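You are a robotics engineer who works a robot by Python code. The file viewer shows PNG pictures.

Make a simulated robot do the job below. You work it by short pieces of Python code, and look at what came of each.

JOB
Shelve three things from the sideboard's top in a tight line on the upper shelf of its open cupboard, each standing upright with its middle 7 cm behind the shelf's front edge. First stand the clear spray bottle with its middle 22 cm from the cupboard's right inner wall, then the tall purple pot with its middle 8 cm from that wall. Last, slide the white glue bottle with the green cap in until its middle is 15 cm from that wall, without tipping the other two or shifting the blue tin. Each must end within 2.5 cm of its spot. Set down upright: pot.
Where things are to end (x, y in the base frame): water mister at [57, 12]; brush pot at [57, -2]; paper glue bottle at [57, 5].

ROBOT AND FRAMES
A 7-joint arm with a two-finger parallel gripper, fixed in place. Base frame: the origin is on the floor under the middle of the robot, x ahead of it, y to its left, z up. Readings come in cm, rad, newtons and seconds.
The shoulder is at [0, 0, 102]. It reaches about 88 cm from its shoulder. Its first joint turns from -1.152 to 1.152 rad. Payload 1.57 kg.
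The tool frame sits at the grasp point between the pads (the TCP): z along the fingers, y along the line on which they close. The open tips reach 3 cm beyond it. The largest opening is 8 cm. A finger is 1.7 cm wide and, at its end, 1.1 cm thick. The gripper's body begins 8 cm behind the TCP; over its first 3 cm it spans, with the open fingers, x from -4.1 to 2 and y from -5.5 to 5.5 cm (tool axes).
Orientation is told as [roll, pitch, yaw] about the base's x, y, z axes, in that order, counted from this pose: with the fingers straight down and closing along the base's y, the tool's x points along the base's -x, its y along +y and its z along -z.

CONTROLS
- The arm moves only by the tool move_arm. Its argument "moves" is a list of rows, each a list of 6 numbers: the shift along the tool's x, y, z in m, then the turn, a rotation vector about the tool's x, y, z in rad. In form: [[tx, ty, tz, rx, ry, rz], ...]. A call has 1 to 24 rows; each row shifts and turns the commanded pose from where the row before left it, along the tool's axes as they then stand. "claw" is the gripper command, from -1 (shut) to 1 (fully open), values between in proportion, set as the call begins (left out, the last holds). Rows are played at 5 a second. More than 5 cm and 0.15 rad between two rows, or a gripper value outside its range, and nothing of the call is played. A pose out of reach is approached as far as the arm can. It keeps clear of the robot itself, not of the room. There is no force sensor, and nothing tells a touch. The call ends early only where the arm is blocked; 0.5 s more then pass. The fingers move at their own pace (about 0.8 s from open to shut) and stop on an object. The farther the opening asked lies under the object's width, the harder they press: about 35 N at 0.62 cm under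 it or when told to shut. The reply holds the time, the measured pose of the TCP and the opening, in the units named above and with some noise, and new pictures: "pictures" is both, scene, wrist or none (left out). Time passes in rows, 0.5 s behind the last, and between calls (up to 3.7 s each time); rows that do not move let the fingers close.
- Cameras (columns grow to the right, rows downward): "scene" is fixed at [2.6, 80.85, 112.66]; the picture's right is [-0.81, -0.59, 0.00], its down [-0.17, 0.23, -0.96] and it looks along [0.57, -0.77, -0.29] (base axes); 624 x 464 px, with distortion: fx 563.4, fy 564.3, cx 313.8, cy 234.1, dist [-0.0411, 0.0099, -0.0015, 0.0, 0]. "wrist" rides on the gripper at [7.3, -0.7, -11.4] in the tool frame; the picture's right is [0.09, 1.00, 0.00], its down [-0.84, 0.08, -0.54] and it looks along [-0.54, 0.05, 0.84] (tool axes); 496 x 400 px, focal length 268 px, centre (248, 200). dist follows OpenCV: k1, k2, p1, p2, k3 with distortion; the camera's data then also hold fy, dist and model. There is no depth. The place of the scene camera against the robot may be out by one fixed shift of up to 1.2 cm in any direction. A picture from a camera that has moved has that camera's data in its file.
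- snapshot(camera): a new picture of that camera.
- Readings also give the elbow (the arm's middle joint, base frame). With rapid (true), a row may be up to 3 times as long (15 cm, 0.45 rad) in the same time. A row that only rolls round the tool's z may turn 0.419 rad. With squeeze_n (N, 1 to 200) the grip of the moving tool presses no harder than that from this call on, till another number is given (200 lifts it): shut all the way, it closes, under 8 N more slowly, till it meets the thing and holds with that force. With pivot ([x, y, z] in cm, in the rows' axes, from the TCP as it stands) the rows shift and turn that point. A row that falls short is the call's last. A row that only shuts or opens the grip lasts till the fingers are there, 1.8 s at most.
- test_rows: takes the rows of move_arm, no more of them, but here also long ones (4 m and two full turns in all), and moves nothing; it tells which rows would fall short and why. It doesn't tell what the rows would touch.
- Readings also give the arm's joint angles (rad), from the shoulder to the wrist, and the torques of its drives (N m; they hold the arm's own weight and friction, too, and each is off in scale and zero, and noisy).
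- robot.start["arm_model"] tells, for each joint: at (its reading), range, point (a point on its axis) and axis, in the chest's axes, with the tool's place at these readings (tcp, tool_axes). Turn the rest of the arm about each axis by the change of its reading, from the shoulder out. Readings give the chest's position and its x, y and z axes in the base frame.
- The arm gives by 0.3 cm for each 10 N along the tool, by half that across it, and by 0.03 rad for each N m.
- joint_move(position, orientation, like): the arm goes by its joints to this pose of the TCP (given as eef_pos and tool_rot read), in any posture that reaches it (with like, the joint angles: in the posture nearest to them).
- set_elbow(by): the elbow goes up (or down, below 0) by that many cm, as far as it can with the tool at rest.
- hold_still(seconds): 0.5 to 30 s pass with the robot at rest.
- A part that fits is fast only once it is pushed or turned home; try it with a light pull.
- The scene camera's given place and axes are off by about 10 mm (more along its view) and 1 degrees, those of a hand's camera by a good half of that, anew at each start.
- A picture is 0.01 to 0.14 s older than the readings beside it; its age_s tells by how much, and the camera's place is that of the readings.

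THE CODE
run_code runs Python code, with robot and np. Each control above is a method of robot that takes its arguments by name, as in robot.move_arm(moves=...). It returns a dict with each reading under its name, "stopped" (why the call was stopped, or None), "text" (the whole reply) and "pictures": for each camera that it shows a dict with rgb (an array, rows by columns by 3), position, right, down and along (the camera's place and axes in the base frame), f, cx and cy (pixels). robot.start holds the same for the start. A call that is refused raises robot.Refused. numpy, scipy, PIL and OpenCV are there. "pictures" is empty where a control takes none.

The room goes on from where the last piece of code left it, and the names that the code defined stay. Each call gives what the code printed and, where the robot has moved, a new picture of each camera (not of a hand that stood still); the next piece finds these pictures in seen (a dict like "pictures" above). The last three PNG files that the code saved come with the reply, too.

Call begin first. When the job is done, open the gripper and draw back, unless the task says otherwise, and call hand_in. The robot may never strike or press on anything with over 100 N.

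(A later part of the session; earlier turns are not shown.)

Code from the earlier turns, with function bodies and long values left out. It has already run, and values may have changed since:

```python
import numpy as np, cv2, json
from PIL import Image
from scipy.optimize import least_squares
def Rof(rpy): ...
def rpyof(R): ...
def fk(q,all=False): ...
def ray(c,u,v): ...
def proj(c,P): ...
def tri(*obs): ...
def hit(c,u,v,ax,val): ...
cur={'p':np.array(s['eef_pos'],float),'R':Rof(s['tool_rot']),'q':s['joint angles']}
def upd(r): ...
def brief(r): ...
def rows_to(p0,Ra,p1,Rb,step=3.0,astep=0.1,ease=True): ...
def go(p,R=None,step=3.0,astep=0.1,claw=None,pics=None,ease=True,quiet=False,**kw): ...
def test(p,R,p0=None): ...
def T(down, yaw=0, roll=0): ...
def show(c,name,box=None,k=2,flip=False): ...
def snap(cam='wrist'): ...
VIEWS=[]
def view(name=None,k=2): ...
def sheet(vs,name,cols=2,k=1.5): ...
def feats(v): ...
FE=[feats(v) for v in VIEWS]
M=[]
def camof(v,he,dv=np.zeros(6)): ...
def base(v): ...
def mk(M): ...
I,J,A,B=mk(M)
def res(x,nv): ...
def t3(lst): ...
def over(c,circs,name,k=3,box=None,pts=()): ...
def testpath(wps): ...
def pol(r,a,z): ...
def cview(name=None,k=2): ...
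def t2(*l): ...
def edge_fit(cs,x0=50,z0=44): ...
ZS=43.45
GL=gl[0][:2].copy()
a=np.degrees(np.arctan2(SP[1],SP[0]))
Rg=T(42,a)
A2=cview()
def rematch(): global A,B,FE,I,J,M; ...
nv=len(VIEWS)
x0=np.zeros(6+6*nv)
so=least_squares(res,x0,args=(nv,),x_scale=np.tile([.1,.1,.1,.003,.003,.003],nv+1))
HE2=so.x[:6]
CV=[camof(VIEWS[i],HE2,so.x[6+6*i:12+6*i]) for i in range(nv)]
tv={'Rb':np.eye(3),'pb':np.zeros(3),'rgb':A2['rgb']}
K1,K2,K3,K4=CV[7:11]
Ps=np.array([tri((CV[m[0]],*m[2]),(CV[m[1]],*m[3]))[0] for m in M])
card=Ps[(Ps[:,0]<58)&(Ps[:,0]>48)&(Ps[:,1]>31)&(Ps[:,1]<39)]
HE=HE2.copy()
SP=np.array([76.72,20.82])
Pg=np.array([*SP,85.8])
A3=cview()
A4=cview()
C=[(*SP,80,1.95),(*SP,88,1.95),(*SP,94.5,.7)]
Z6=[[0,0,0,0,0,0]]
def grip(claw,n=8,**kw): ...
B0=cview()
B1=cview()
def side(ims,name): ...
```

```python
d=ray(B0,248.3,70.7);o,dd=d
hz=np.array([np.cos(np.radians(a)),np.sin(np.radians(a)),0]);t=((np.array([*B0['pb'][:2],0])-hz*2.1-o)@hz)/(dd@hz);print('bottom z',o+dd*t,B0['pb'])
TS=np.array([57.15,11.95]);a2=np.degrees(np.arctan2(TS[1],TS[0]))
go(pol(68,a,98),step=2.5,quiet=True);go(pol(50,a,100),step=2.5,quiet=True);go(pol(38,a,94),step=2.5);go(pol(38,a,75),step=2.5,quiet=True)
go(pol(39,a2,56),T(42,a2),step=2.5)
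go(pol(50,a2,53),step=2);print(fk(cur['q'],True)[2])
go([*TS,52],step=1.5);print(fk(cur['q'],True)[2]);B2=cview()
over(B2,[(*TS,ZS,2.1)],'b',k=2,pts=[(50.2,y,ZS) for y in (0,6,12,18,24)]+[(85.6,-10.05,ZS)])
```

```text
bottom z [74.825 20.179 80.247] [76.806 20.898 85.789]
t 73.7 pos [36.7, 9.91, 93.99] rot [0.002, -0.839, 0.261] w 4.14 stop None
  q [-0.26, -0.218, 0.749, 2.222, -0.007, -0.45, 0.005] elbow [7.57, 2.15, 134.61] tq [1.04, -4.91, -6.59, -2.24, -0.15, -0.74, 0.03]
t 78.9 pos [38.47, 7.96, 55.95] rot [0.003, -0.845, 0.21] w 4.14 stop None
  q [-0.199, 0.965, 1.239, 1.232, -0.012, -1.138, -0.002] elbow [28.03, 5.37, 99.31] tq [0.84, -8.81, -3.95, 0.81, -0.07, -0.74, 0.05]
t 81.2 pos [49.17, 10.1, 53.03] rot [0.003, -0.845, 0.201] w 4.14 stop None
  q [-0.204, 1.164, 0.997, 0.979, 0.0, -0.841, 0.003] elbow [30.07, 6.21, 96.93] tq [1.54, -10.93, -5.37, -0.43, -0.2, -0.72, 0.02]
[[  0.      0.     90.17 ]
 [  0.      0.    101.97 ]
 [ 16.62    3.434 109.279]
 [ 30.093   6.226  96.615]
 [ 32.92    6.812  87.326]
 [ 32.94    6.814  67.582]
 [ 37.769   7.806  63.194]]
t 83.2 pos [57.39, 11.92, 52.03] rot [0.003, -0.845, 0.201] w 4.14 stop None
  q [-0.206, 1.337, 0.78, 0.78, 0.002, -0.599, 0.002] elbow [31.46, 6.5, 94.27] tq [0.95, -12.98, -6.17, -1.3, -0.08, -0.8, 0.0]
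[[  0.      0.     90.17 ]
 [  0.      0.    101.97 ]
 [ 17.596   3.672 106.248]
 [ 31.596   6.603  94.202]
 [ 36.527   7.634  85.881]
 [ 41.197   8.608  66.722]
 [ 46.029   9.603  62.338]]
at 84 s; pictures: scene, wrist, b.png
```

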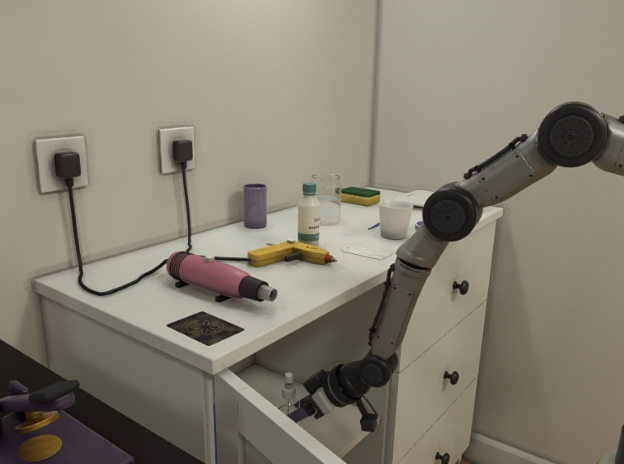

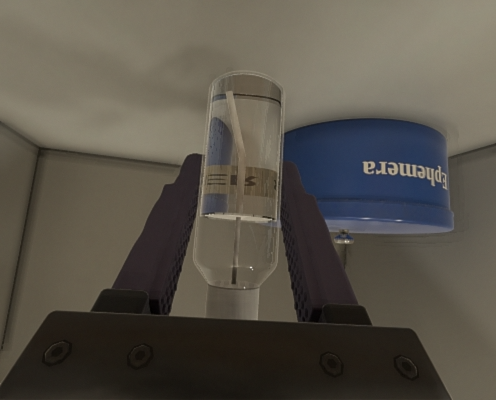

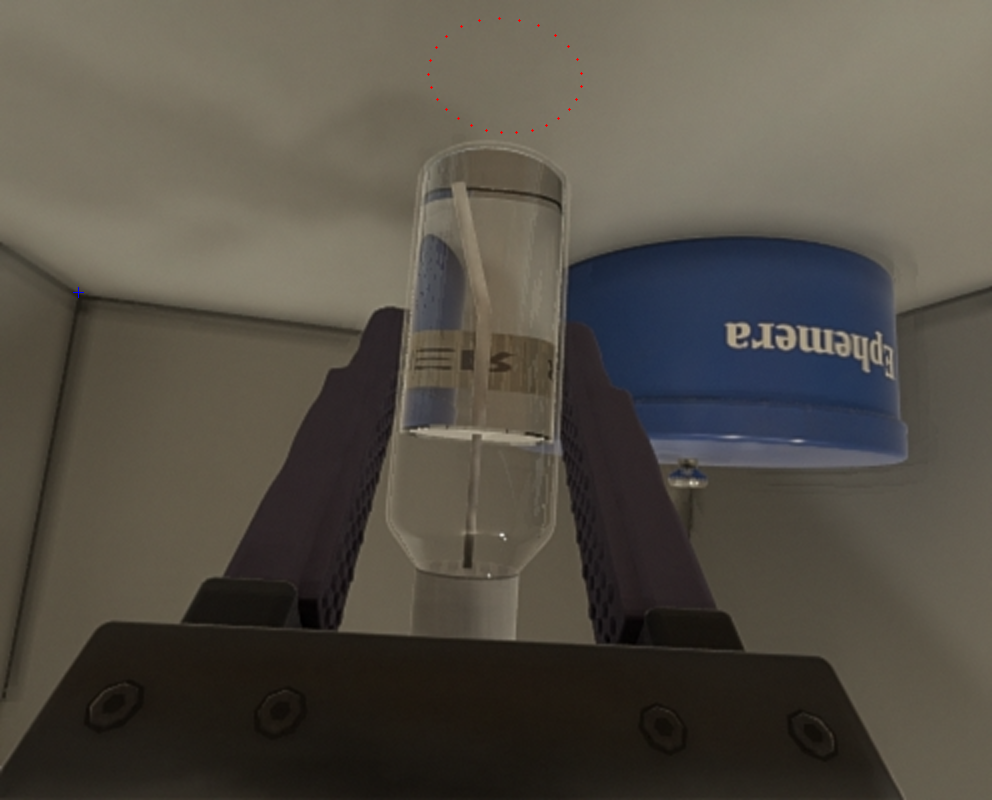

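```python
def lower(xy,z0,zmin,dz=0.12,thr=0.35):
    go([*xy,z0],step=0.7,quiet=True)
    r=robot.hold_still(seconds=0.5);t0=np.array(r['joint torques']);print('ref',r['eef_pos'],t0)
    z=z0
    while z>zmin:
        z-=dz;r=go([*xy,z],quiet=True);t=np.array(r['joint torques']);print(round(z,2),r['eef_pos'],r['tool_rot'],t-t0)
        if t[5]-t0[5]>thr: print('touch');return z
    print('no touch');return z
TSc=TS-[0.15,0]
zt=lower(TSc,50.0,48.6)
B3=cview();side([over(c,[],None,k=3,box=(150,30,340,320)) for c in (B2,B3)],'b')
```

```text
ref [57.08, 12.01, 50.13] [  1.22 -13.13  -6.18  -1.42  -0.17  -0.83   0.03]
49.88 [57.01, 11.99, 50.04] [0.003, -0.845, 0.201] [ 0.25  0.29  0.02 -0.33 -0.04 -0.06  0.03]
49.76 [57.1, 11.91, 49.84] [0.003, -0.845, 0.201] [-0.01  0.35 -0.18 -0.34  0.02 -0.08  0.  ]
49.64 [57.16, 12.15, 49.63] [0.003, -0.845, 0.201] [-0.09  0.31 -0.1  -0.33  0.01 -0.08  0.  ]
49.52 [57.11, 11.83, 49.72] [0.003, -0.845, 0.201] [-0.16  0.67 -0.32 -0.43  0.07  0.11 -0.01]
49.4 [56.99, 12.05, 49.54] [0.003, -0.845, 0.201] [ 0.06  0.36 -0.19 -0.41  0.   -0.09  0.  ]
49.28 [57.14, 12.04, 49.37] [0.003, -0.845, 0.201] [-0.1   0.2  -0.02 -0.12  0.03  0.06  0.  ]
49.16 [57.16, 11.97, 49.35] [0.001, -0.845, 0.201] [-0.14  0.92  0.67  0.63  0.12  0.37 -0.03]
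touch
at 90 s; pictures: scene, wrist, b.png
```

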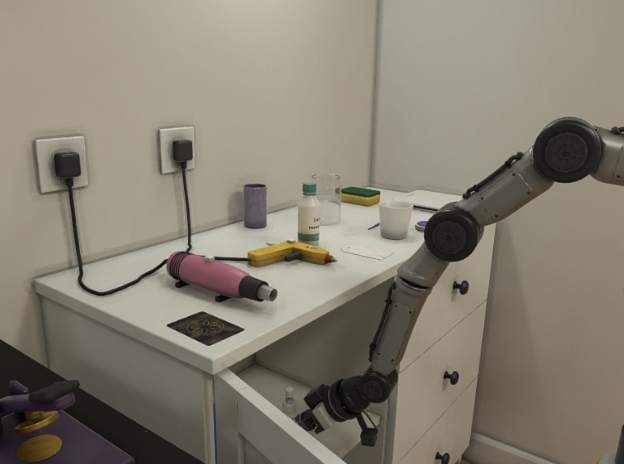

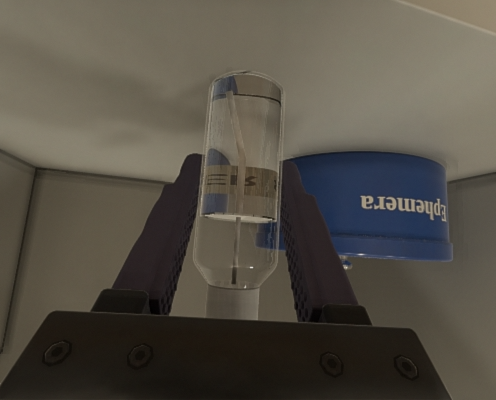

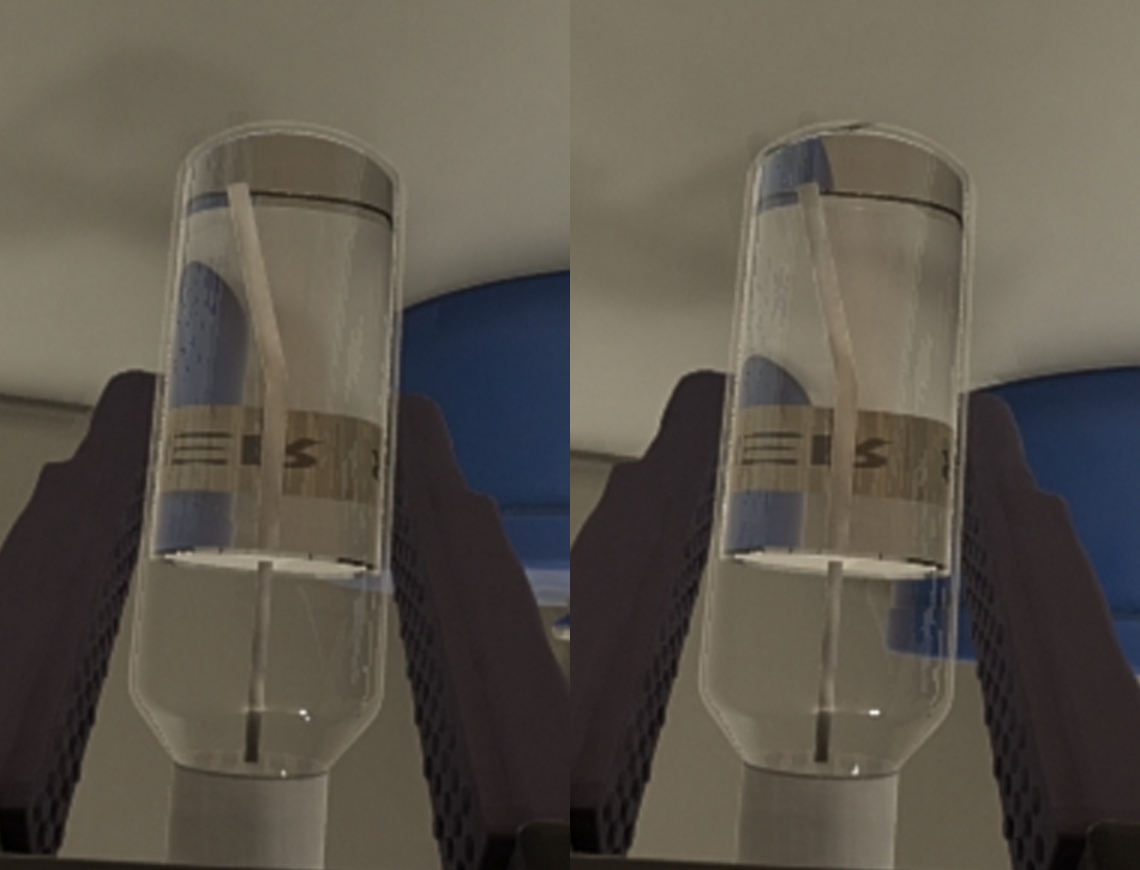

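```python
DROP=85.8-49.2
def cl(w): return w/4-1
grip(cl(5.0),5);grip(cl(7.5),5);B4=cview()
go(cur['p']-cur['R'][:,2]*8,step=1.2,quiet=True)
go(pol(40,a2,57),step=2,claw=1);B5=cview()
over(B4,[(*TS,ZS,2.1),(*TS,ZS+14.5,.7)],'b4',k=2);over(B5,[(*TS,ZS,2.1),(*TS,ZS+14.5,.7)],'b5',k=2)
```

```text
t 91.0 pos [57.19, 12.01, 49.18] rot [0.002, -0.846, 0.201] w 5.02 stop None
  q [-0.208, 1.45, 0.735, 0.702, 0.005, -0.59, 0.0] elbow [31.14, 6.46, 91.04] tq [1.23, -12.3, -5.81, -1.18, -0.15, -0.64, 0.02]
t 92.4 pos [57.18, 12.01, 49.18] rot [0.002, -0.846, 0.201] w 7.52 stop None
  q [-0.208, 1.45, 0.735, 0.702, 0.005, -0.59, 0.0] elbow [31.14, 6.46, 91.04] tq [1.19, -12.19, -5.69, -1.22, -0.16, -0.63, 0.03]
t 97.9 pos [39.2, 8.2, 56.96] rot [0.002, -0.846, 0.203] w 8.0 stop None
  q [-0.206, 0.925, 1.237, 1.25, 0.002, -1.115, 0.002] elbow [27.96, 5.73, 100.58] tq [1.22, -8.44, -3.78, 0.91, -0.13, -0.63, 0.04]
at 98 s; pictures: scene, wrist, b4.png, b5.png
```

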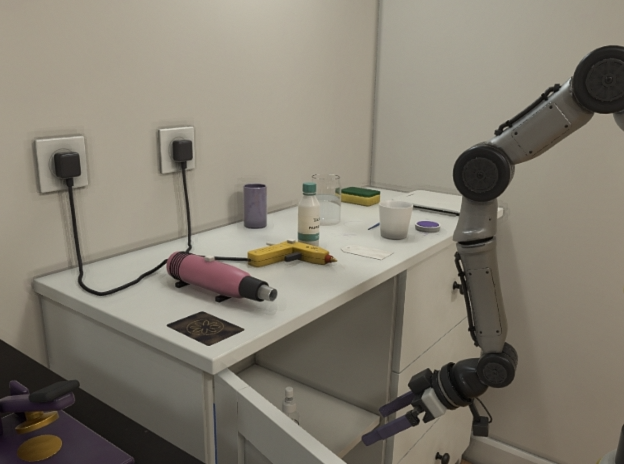

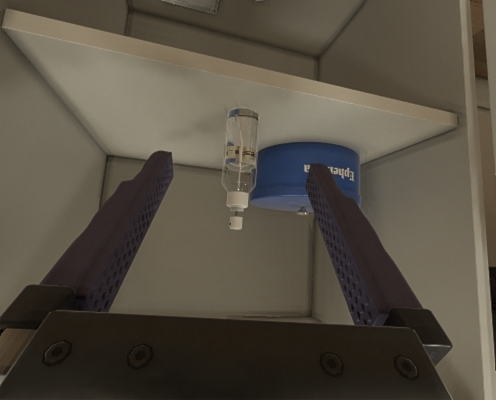

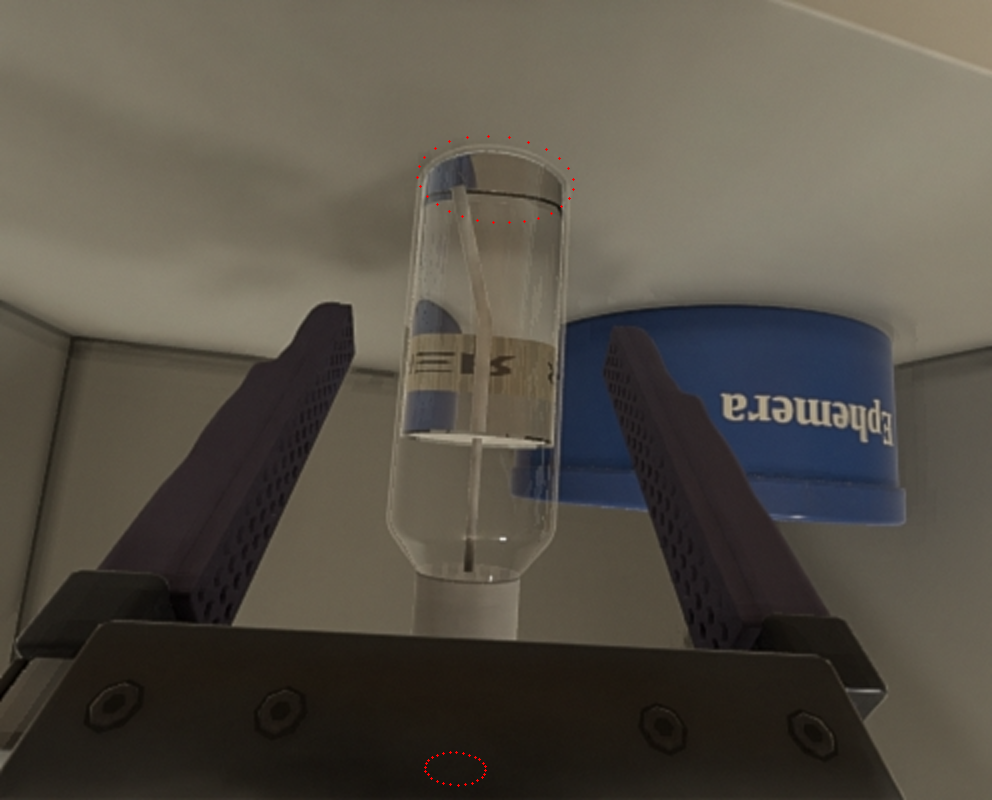

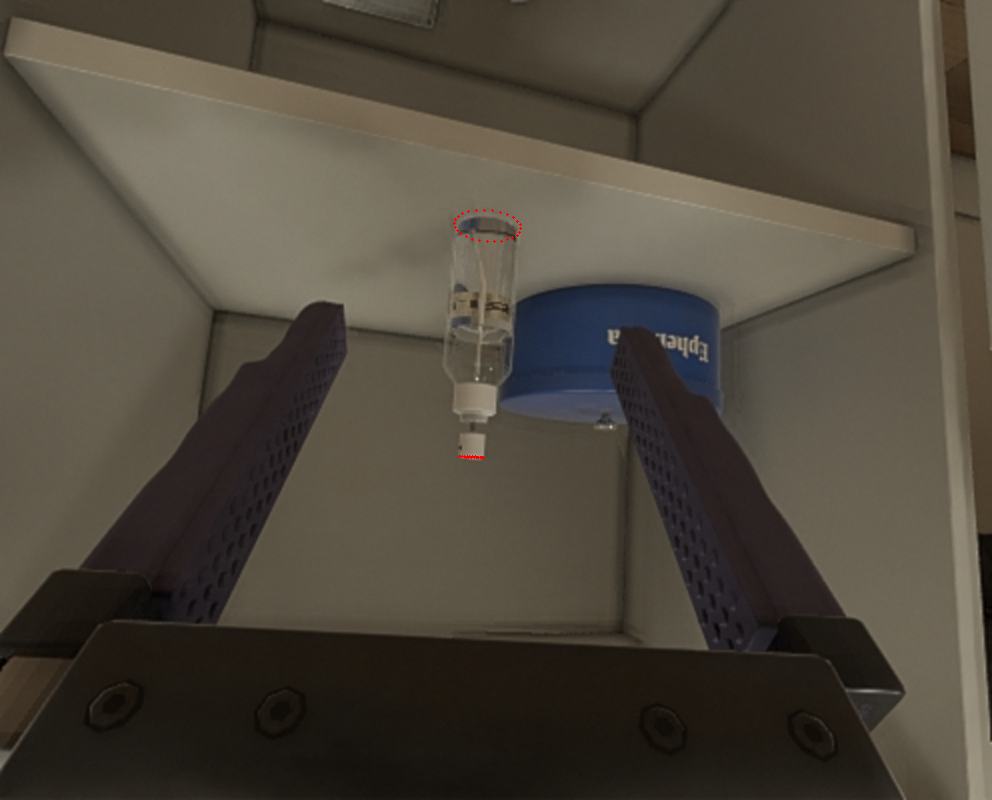

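```python
PO=np.array([82.42,-7.1]);ap=-5
Rp=T(37,7);Pp=np.array([*PO,85.8])
wps=[(pol(38,ap,64),T(42,ap)),(pol(38,ap,95),T(42,ap)),(pol(50,ap,105),T(45,ap)),(pol(68,ap,104),T(50,ap)),([76,-7.9,100],T(42,7)),([79,-7.5,94],Rp),(Pp,Rp),(Pp+[0,0,3],Rp),([79,-7.5,96],Rp),(pol(75,ap,101),T(37,ap)),(pol(50,ap,101),T(37,ap)),(pol(38,ap,94),T(37,ap)),(pol(39,-2,56),T(37,-2)),([57,-2,49],T(37,-2))]
testpath(wps)
for p,R in wps[:5]: go(p,R)
P1=cview()
over(P1,[(*PO,80,2.45),(*PO,89.05,2.45),(*GL,92.5,1.3)],'p1',k=2)
```

```text
every row is in reach
t 100.4 pos [37.96, -3.44, 63.97] rot [0.008, -0.842, -0.09] w 8.0 stop None
  q [0.094, 0.653, 1.292, 1.496, -0.01, -1.141, 0.002] elbow [27.24, -2.66, 107.17] tq [1.79, -8.66, -4.02, 1.62, -0.23, -0.72, -0.02]
t 103.7 pos [37.71, -3.3, 95.03] rot [0.005, -0.842, -0.091] w 8.0 stop None
  q [0.093, -0.229, 0.712, 2.238, -0.021, -0.422, 0.017] elbow [7.01, -0.8, 134.84] tq [0.78, -4.02, -5.59, -2.17, -0.08, -0.71, -0.03]
t 105.9 pos [49.75, -4.44, 104.98] rot [0.008, -0.786, -0.093] w 8.0 stop None
  q [0.091, -0.017, 0.428, 1.827, 0.052, 0.117, -0.052] elbow [9.74, -0.91, 136.54] tq [0.91, -6.43, -7.22, -3.02, -0.16, -0.67, 0.03]
t 108.1 pos [67.74, -5.84, 103.88] rot [0.004, -0.699, -0.089] w 8.0 stop None
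  q [0.087, 0.588, 0.211, 1.126, 0.007, 0.518, -0.005] elbow [25.56, -2.09, 128.13] tq [0.71, -12.06, -9.02, -4.12, -0.18, -0.48, 0.05]
t 109.9 pos [75.92, -7.96, 99.93] rot [-0.001, -0.838, 0.122] w 8.0 stop None
  q [0.164, 0.881, 0.178, 0.803, 0.447, 0.504, -0.592] elbow [31.18, -5.23, 120.49] tq [0.8, -14.98, -9.25, -3.79, -0.03, -0.6, 0.07]
at 110 s; pictures: scene, wrist, p1.png
```

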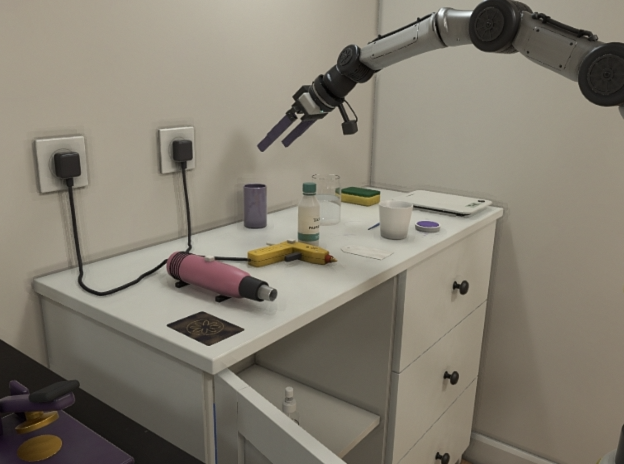

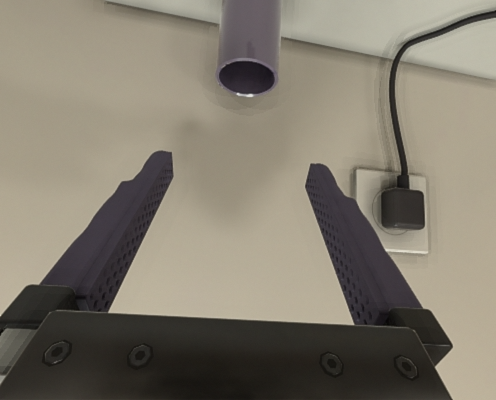

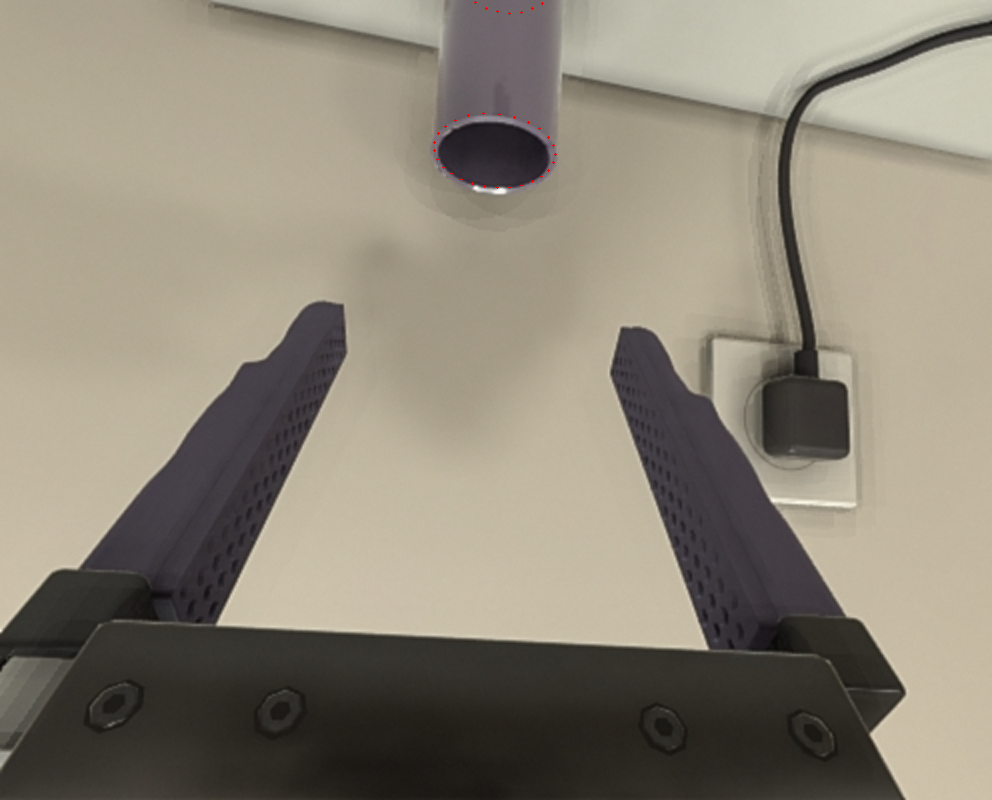

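```python
PO=np.array([82.42,-7.15]);Pp=np.array([*PO,85.8])
go([79.5,-7.5,94],Rp,step=1.5);go([81.3,-7.3,89],step=1.0);P2=cview()
over(P2,[(*PO,80,2.45),(*PO,89.05,2.45)],'p2',k=2);show(snap('scene'),'s',box=(200,90,420,270),k=4)
```

```text
t 112.5 pos [79.52, -7.59, 93.98] rot [0.002, -0.927, 0.119] w 8.0 stop None
  q [0.155, 1.038, 0.218, 0.66, 0.623, 0.387, -0.756] elbow [33.73, -5.16, 114.38] tq [1.39, -15.51, -9.77, -3.96, 0.09, -0.47, 0.0]
t 114.8 pos [81.46, -7.27, 89.43] rot [0.012, -0.931, 0.112] w 8.0 stop None
  q [0.147, 1.223, 0.148, 0.524, 0.597, 0.396, -0.716] elbow [35.92, -5.43, 108.99] tq [1.37, -12.03, -7.17, -2.08, -0.39, -0.02, -0.12]
at 115 s; pictures: scene, wrist, p2.png, s.png
```

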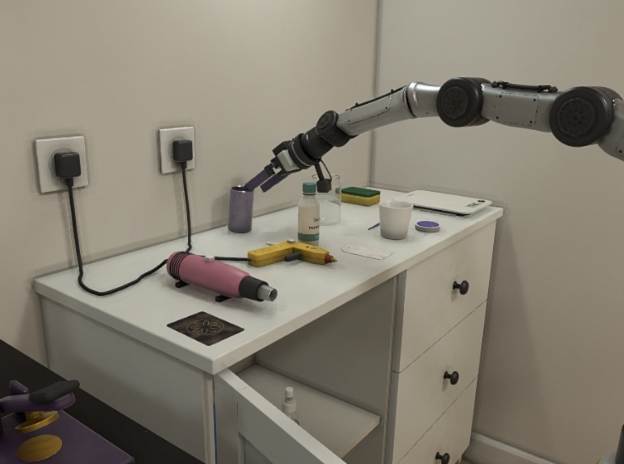

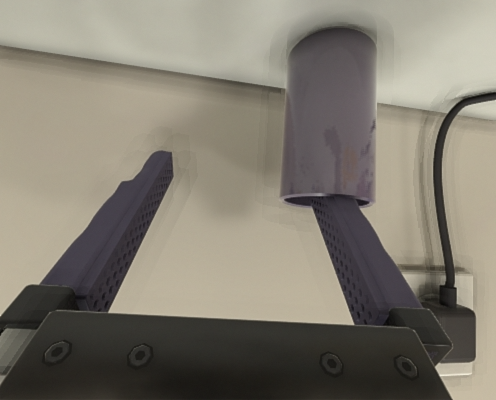

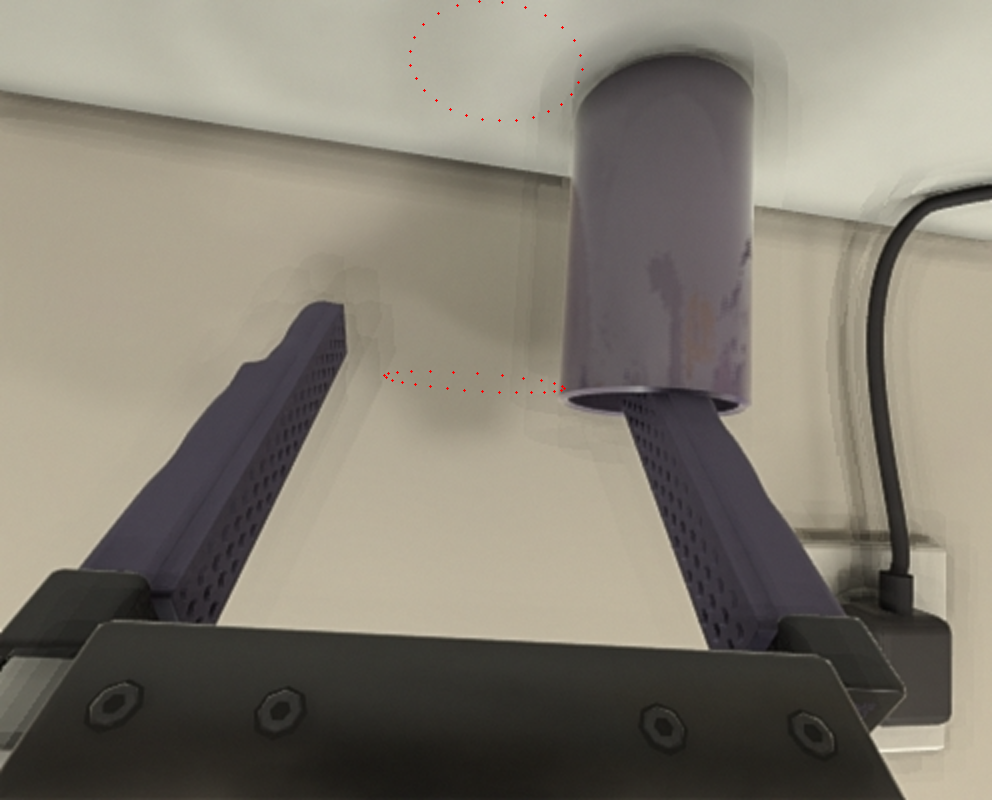

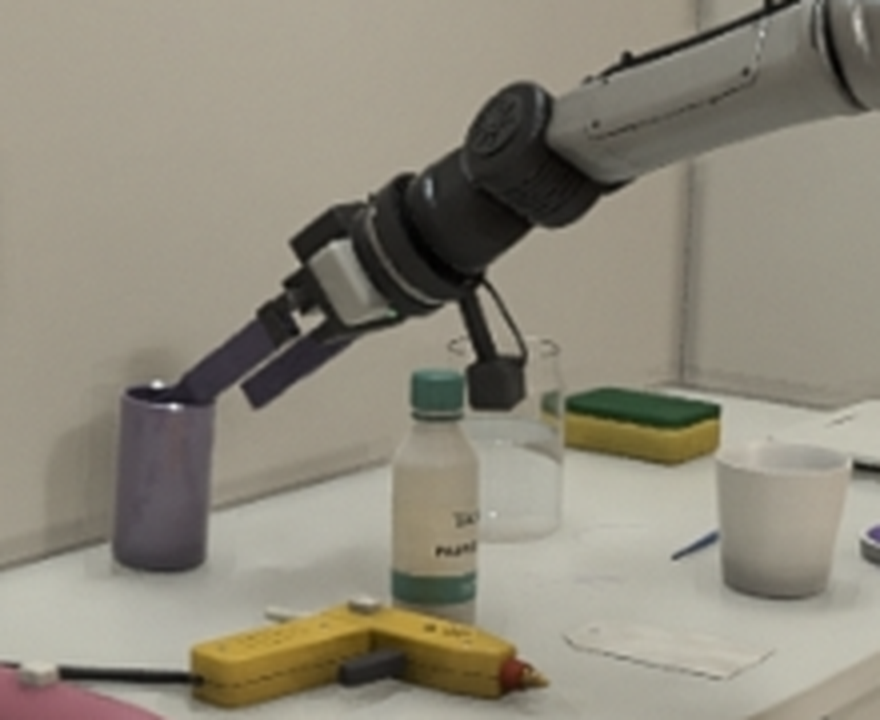

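```python
go([81.2,-7.3,92.5],step=0.6);P3=cview()
go([78,-7.5,97],step=1.2);P4=cview()
show(P3,'p3');show(P4,'p4');show(snap('scene'),'s',box=(200,90,420,270),k=4)
```

```text
t 117.4 pos [81.25, -7.28, 92.54] rot [0.003, -0.927, 0.12] w 8.0 stop None
  q [0.147, 1.183, 0.117, 0.552, 0.531, 0.435, -0.653] elbow [35.23, -5.05, 111.38] tq [1.22, -16.02, -9.61, -3.85, 0.05, -0.51, 0.03]
t 119.8 pos [78.04, -7.54, 97.0] rot [0.004, -0.927, 0.12] w 8.0 stop None
  q [0.159, 0.925, 0.255, 0.74, 0.635, 0.384, -0.771] elbow [32.63, -5.29, 117.24] tq [1.38, -14.3, -9.59, -4.06, 0.04, -0.4, 0.02]
at 120 s; pictures: scene, wrist, p3.png, p4.png, s.png
```

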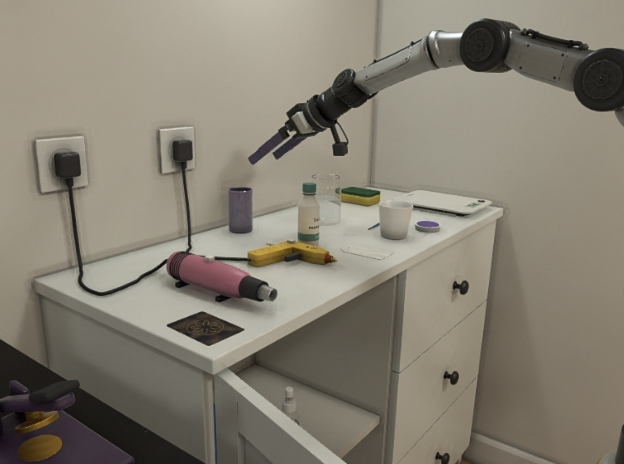

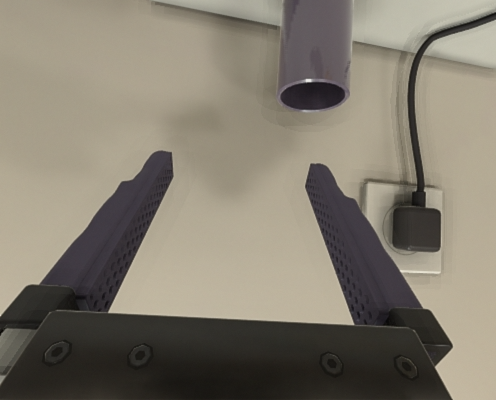

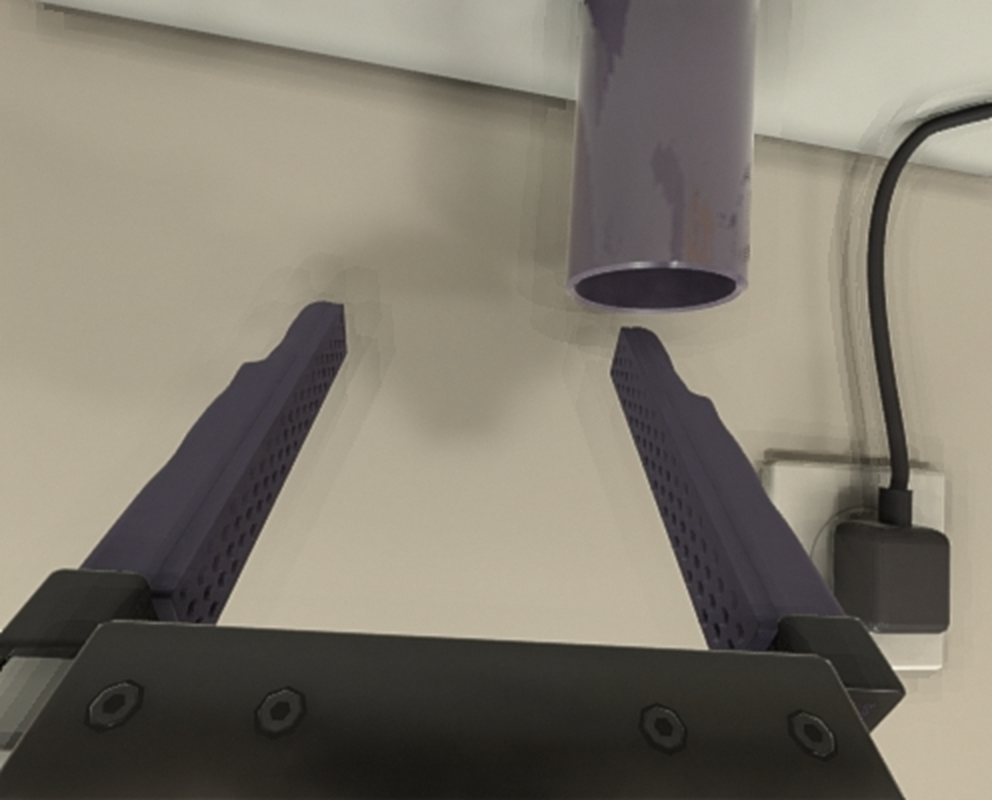

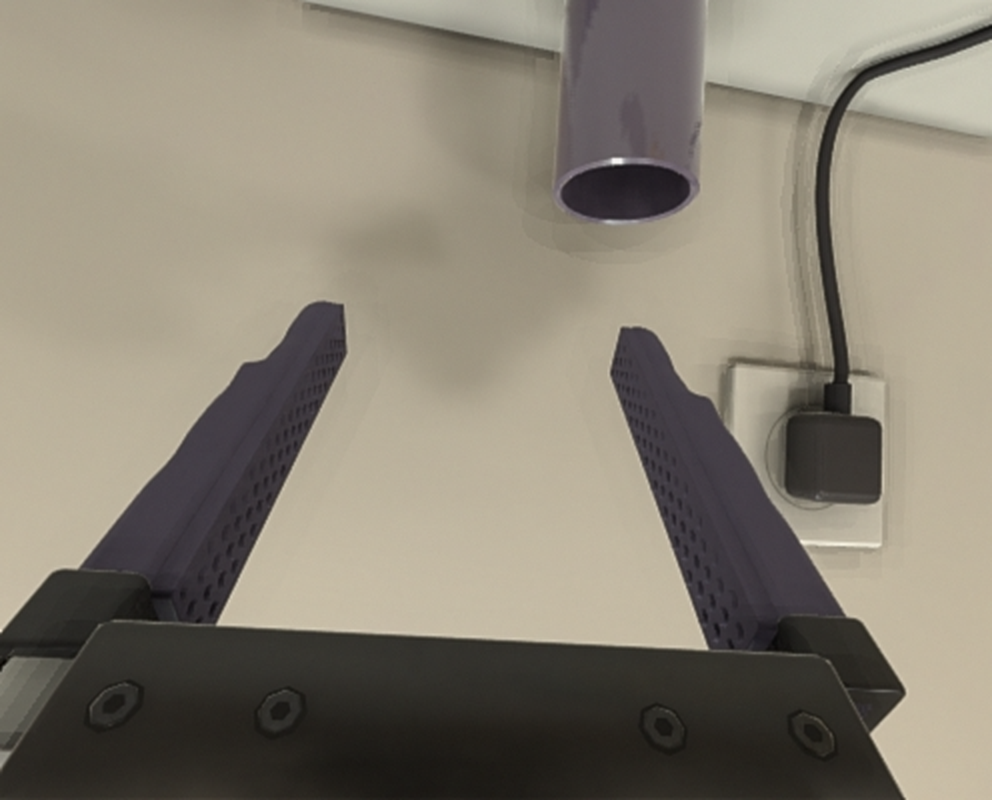

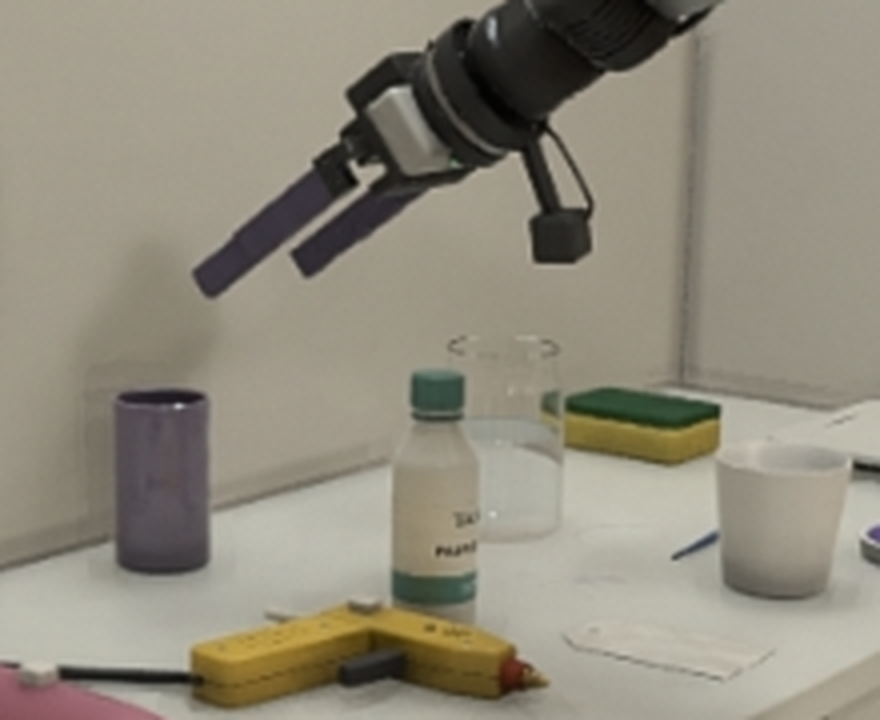

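```python
print(t2((P3,657,287),(P4,627,191)),hit(P4,627/2,191/2,2,89.05),hit(P3,657/2,287/2,2,89.05))
print('before',hit(P1,494/2,154/2,2,89.05))
def boxpts(x,y,z,n=7):
    g=np.stack(np.meshgrid(np.linspace(*x,n),np.linspace(*y,n),np.linspace(*z,n)),-1).reshape(-1,3);return g
def cylpts(r,z0,z1):
    a=np.linspace(0,2*np.pi,24,endpoint=False);return np.array([[r*np.cos(t),r*np.sin(t),z] for t in a for z in np.linspace(z0,z1,6)])
HAND=np.vstack([boxpts((-4.1,2),(-5.5,5.5),(-11,-8)),boxpts((-5.5,3),(-4.5,4.5),(-14,-11)),cylpts(4.3,-17,-13),cylpts(4,-22,-17),cylpts(4.5,-26,-20),
  boxpts((6,10.5),(-2.7,1.3),(-15,-10.7)),boxpts((4,9.5),(-1.5,0.3),(-17.5,-14)),boxpts((-.85,.85),(4,5.6),(-8,3)),boxpts((-.85,.85),(-5.6,-4),(-8,3))])
def dcyl(P,c,r,z1):
    dr=np.linalg.norm(P[:,:2]-c,axis=1)-r;dz=P[:,2]-z1
    return np.where((dr>0)&(dz>0),np.hypot(dr,dz),np.maximum(dr,dz)).min()
def clear(p,R):
    P=HAND@R.T+p
    return dict(glue=round(min(dcyl(P,GL,2.15,89.5),dcyl(P,GL,1.4,92.6)),1),beaker=round(dcyl(P,np.array([73,-20.5]),4.5,91),1),gun=round(dcyl(P,np.array([64,8]),7,83.2),1),top=round(P[:,2].min()-80,1))
PO=hit(P4,627/2,191/2,2,89.05)[:2]
for d in (30,34,37):
  for yw in (-25,-20,-15,15,20,25,30):
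    R=T(d,yw);p=np.array([*PO,86.2]);w=p-22.1*R[:,2];print(d,yw,'reach',round(np.linalg.norm(w-[0,0,102]),1),clear(p,R))
```

```text
(array([82.466, -2.028, 88.828]), array([0.016, 0.016])) [82.019 -2.198 89.05 ] [81.81  -2.369 89.05 ]
before [82.375 -7.137 89.05 ]
30 -25 reach 65.1 {'glue': np.float64(2.2), 'beaker': np.float64(10.3), 'gun': np.float64(-0.7), 'top': np.float64(2.5)}
30 -20 reach 64.4 {'glue': np.float64(1.4), 'beaker': np.float64(10.2), 'gun': np.float64(-0.7), 'top': np.float64(2.5)}
30 -15 reach 63.8 {'glue': np.float64(0.0), 'beaker': np.float64(9.9), 'gun': np.float64(-0.4), 'top': np.float64(2.5)}
30 15 reach 64.1 {'glue': np.float64(0.2), 'beaker': np.float64(5.8), 'gun': np.float64(6.2), 'top': np.float64(2.5)}
30 20 reach 64.8 {'glue': np.float64(0.9), 'beaker': np.float64(5.1), 'gun': np.float64(7.0), 'top': np.float64(2.5)}
30 25 reach 65.7 {'glue': np.float64(1.9), 'beaker': np.float64(4.1), 'gun': np.float64(7.3), 'top': np.float64(2.5)}
30 30 reach 66.7 {'glue': np.float64(2.6), 'beaker': np.float64(3.1), 'gun': np.float64(7.7), 'top': np.float64(2.5)}
34 -25 reach 65.7 {'glue': np.float64(2.8), 'beaker': np.float64(10.3), 'gun': np.float64(0.3), 'top': np.float64(3.5)}
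34 -20 reach 65.0 {'glue': np.float64(1.5), 'beaker': np.float64(10.2), 'gun': np.float64(0.3), 'top': np.float64(3.5)}
34 -15 reach 64.5 {'glue': np.float64(0.0), 'beaker': np.float64(9.9), 'gun': np.float64(0.3), 'top': np.float64(3.5)}
34 15 reach 64.8 {'glue': np.float64(0.8), 'beaker': np.float64(5.9), 'gun': np.float64(6.2), 'top': np.float64(3.5)}
34 20 reach 65.4 {'glue': np.float64(1.6), 'beaker': np.float64(5.2), 'gun': np.float64(7.5), 'top': np.float64(3.5)}
34 25 reach 66.3 {'glue': np.float64(2.6), 'beaker': np.float64(4.2), 'gun': np.float64(7.8), 'top': np.float64(3.5)}
34 30 reach 67.2 {'glue': np.float64(3.3), 'beaker': np.float64(3.3), 'gun': np.float64(8.1), 'top': np.float64(3.5)}
37 -25 reach 66.3 {'glue': np.float64(2.9), 'beaker': np.float64(10.3), 'gun': np.float64(1.1), 'top': np.float64(3.7)}
37 -20 reach 65.6 {'glue': np.float64(1.5), 'beaker': np.float64(10.2), 'gun': np.float64(1.1), 'top': np.float64(3.7)}
37 -15 reach 65.1 {'glue': np.float64(0.0), 'beaker': np.float64(9.9), 'gun': np.float64(1.1), 'top': np.float64(3.7)}
37 15 reach 65.4 {'glue': np.float64(0.9), 'beaker': np.float64(5.9), 'gun': np.float64(6.3), 'top': np.float64(3.7)}
37 20 reach 66.0 {'glue': np.float64(2.2), 'beaker': np.float64(5.3), 'gun': np.float64(7.6), 'top': np.float64(3.7)}
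37 25 reach 66.8 {'glue': np.float64(2.8), 'beaker': np.float64(4.4), 'gun': np.float64(8.1), 'top': np.float64(3.7)}
37 30 reach 67.7 {'glue': np.float64(3.4), 'beaker': np.float64(3.6), 'gun': np.float64(8.4), 'top': np.float64(3.7)}
at 120 s; pictures: none, as the robot has not moved
```

```python
PO=np.array([82.3,-2.1]);Rp=T(34,22);Pp=np.array([*PO,86.5]);h=np.array([np.cos(np.radians(22)),np.sin(np.radians(22)),0])
wps=[(Pp-4*h+[0,0,11],Rp),(Pp-2.5*h+[0,0,6],Rp),(Pp-1*h+[0,0,2.5],Rp),(Pp,Rp),(Pp+[0,0,3],Rp),(Pp-4*h+[0,0,14],Rp)]
testpath(wps)
for p,R in wps: print(p,{k:float(v) for k,v in clear(p,R).items()})
go(*wps[0],step=1.5,astep=0.06);P5=cview();go(*wps[1],step=1.0);P6=cview()
C=[(*PO,80,2.45),(*PO,88.9,2.45)]
over(P5,C,'p5',k=2);over(P6,C,'p6',k=2);show(snap('scene'),'s',box=(200,90,420,270),k=4)
```

```text
every row is in reach
[78.591 -3.598 97.5  ] {'glue': 4.6, 'beaker': 7.8, 'gun': 14.6, 'top': 14.8}
[79.982 -3.037 92.5  ] {'glue': 3.0, 'beaker': 6.4, 'gun': 10.7, 'top': 9.8}
[81.373 -2.475 89.   ] {'glue': 2.5, 'beaker': 5.3, 'gun': 8.7, 'top': 6.3}
[82.3 -2.1 86.5] {'glue': 2.3, 'beaker': 4.9, 'gun': 7.9, 'top': 3.8}
[82.3 -2.1 89.5] {'glue': 2.9, 'beaker': 6.0, 'gun': 8.8, 'top': 6.8}
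[ 78.591  -3.598 100.5  ] {'glue': 6.6, 'beaker': 9.6, 'gun': 17.1, 'top': 17.8}
t 122.4 pos [78.6, -3.57, 97.49] rot [0.003, -0.979, 0.378] w 8.0 stop None
  q [0.168, 0.969, 0.311, 0.567, 0.901, 0.588, -1.138] elbow [33.45, -5.71, 114.79] tq [1.36, -15.12, -9.62, -4.06, 0.29, -0.25, 0.02]
t 125.0 pos [80.06, -2.98, 92.38] rot [0.003, -0.979, 0.378] w 8.0 stop None
  q [0.155, 1.103, 0.291, 0.48, 0.925, 0.562, -1.164] elbow [34.59, -5.32, 110.82] tq [0.88, -16.02, -9.47, -4.27, 0.32, -0.33, -0.03]
at 125 s; pictures: scene, wrist, p5.png, p6.png, s.png
```

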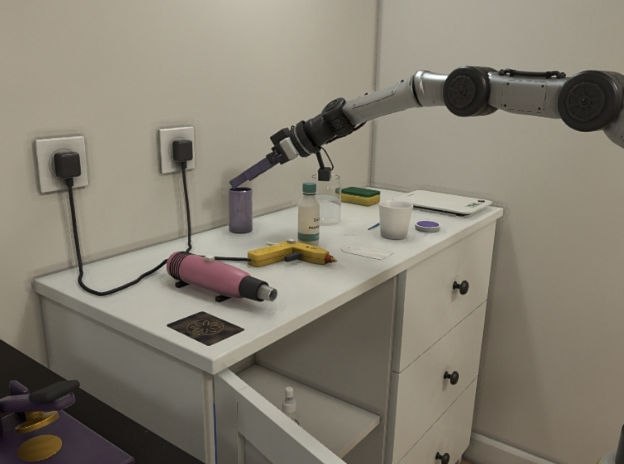

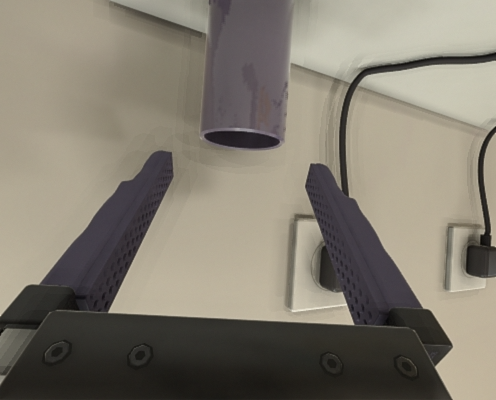

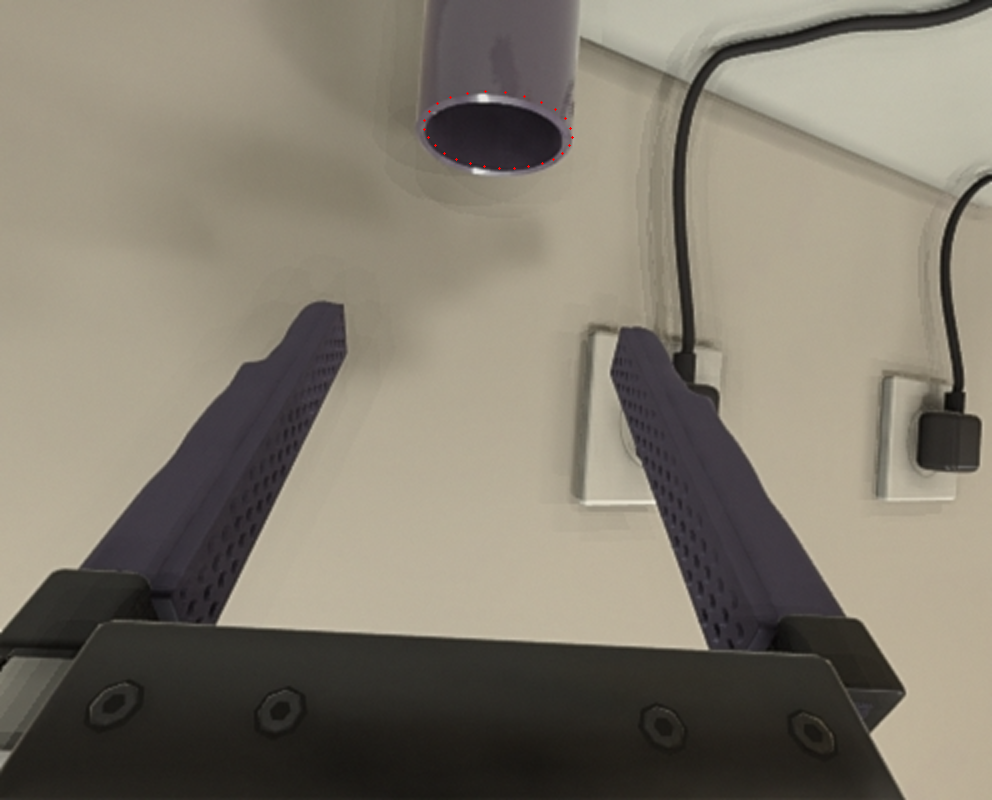

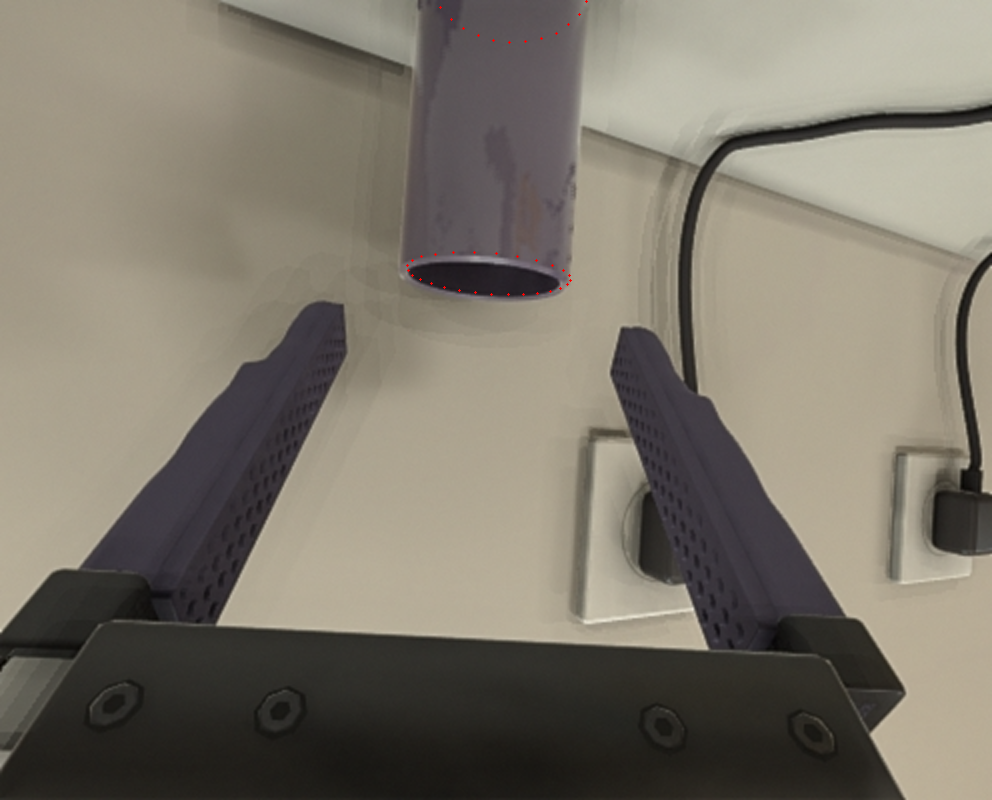

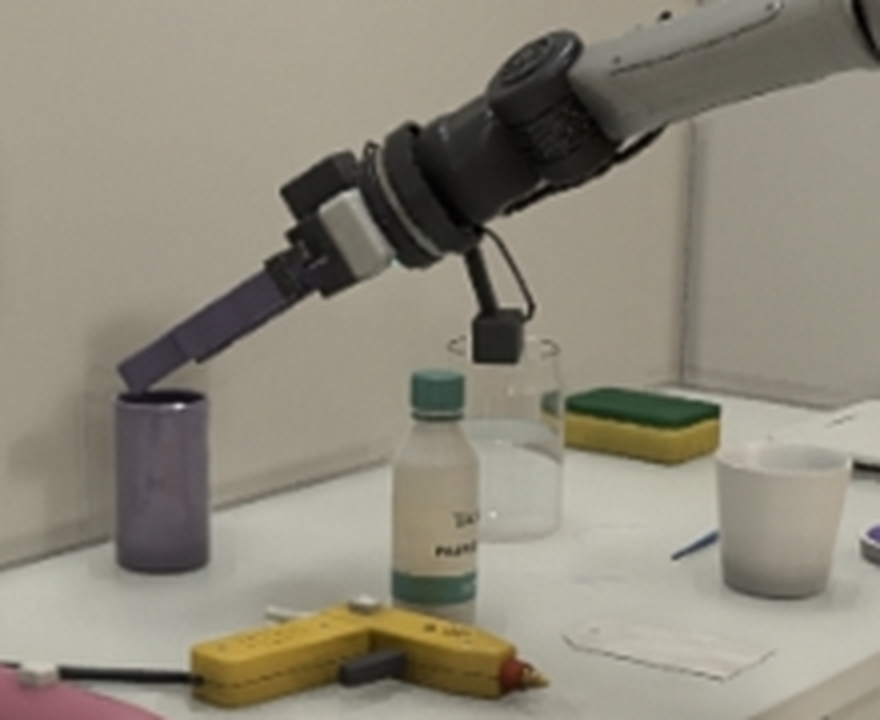

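```python
def guarded(p1,n,thr=0.35):
    p0=cur['p'].copy();t0=np.array(robot.hold_still(seconds=0.5)['joint torques'])
    for i in range(1,n+1):
        r=go(p0+(np.array(p1)-p0)*i/n,step=0.8,quiet=True);t=np.array(r['joint torques'])-t0;print(r['eef_pos'],t)
        if max(abs(t[4]),abs(t[5]))>thr or abs(t[3])>1.3: print('TOUCH?');return False
    return True
PO=np.array([82.35,-2.2]);Pp=np.array([*PO,86.5])
ok=guarded(Pp-1*h+[0,0,2.5],2) and guarded(Pp,3)
P7=cview();over(P7,[(*PO,80,2.45),(*PO,88.9,2.45)],'p7',k=2);show(snap('scene'),'s',box=(200,90,420,270),k=4)
```

```text
[80.75, -2.64, 90.77] [-0.11 -0.56  0.33 -0.03  0.08 -0.1  -0.03]
[81.36, -2.47, 88.97] [ 0.13 -0.34 -0.05 -0.38  0.05 -0.11 -0.05]
[81.57, -2.43, 88.12] [ 0.09  0.64  0.13 -0.22  0.07 -0.09 -0.03]
[81.98, -2.17, 87.27] [-0.05 -0.55  0.16  0.06  0.07 -0.1  -0.04]
[82.39, -2.28, 86.67] [-0.04 -0.65  0.29  0.01  0.09 -0.1  -0.04]
at 134 s; pictures: scene, wrist, p7.png, s.png
```

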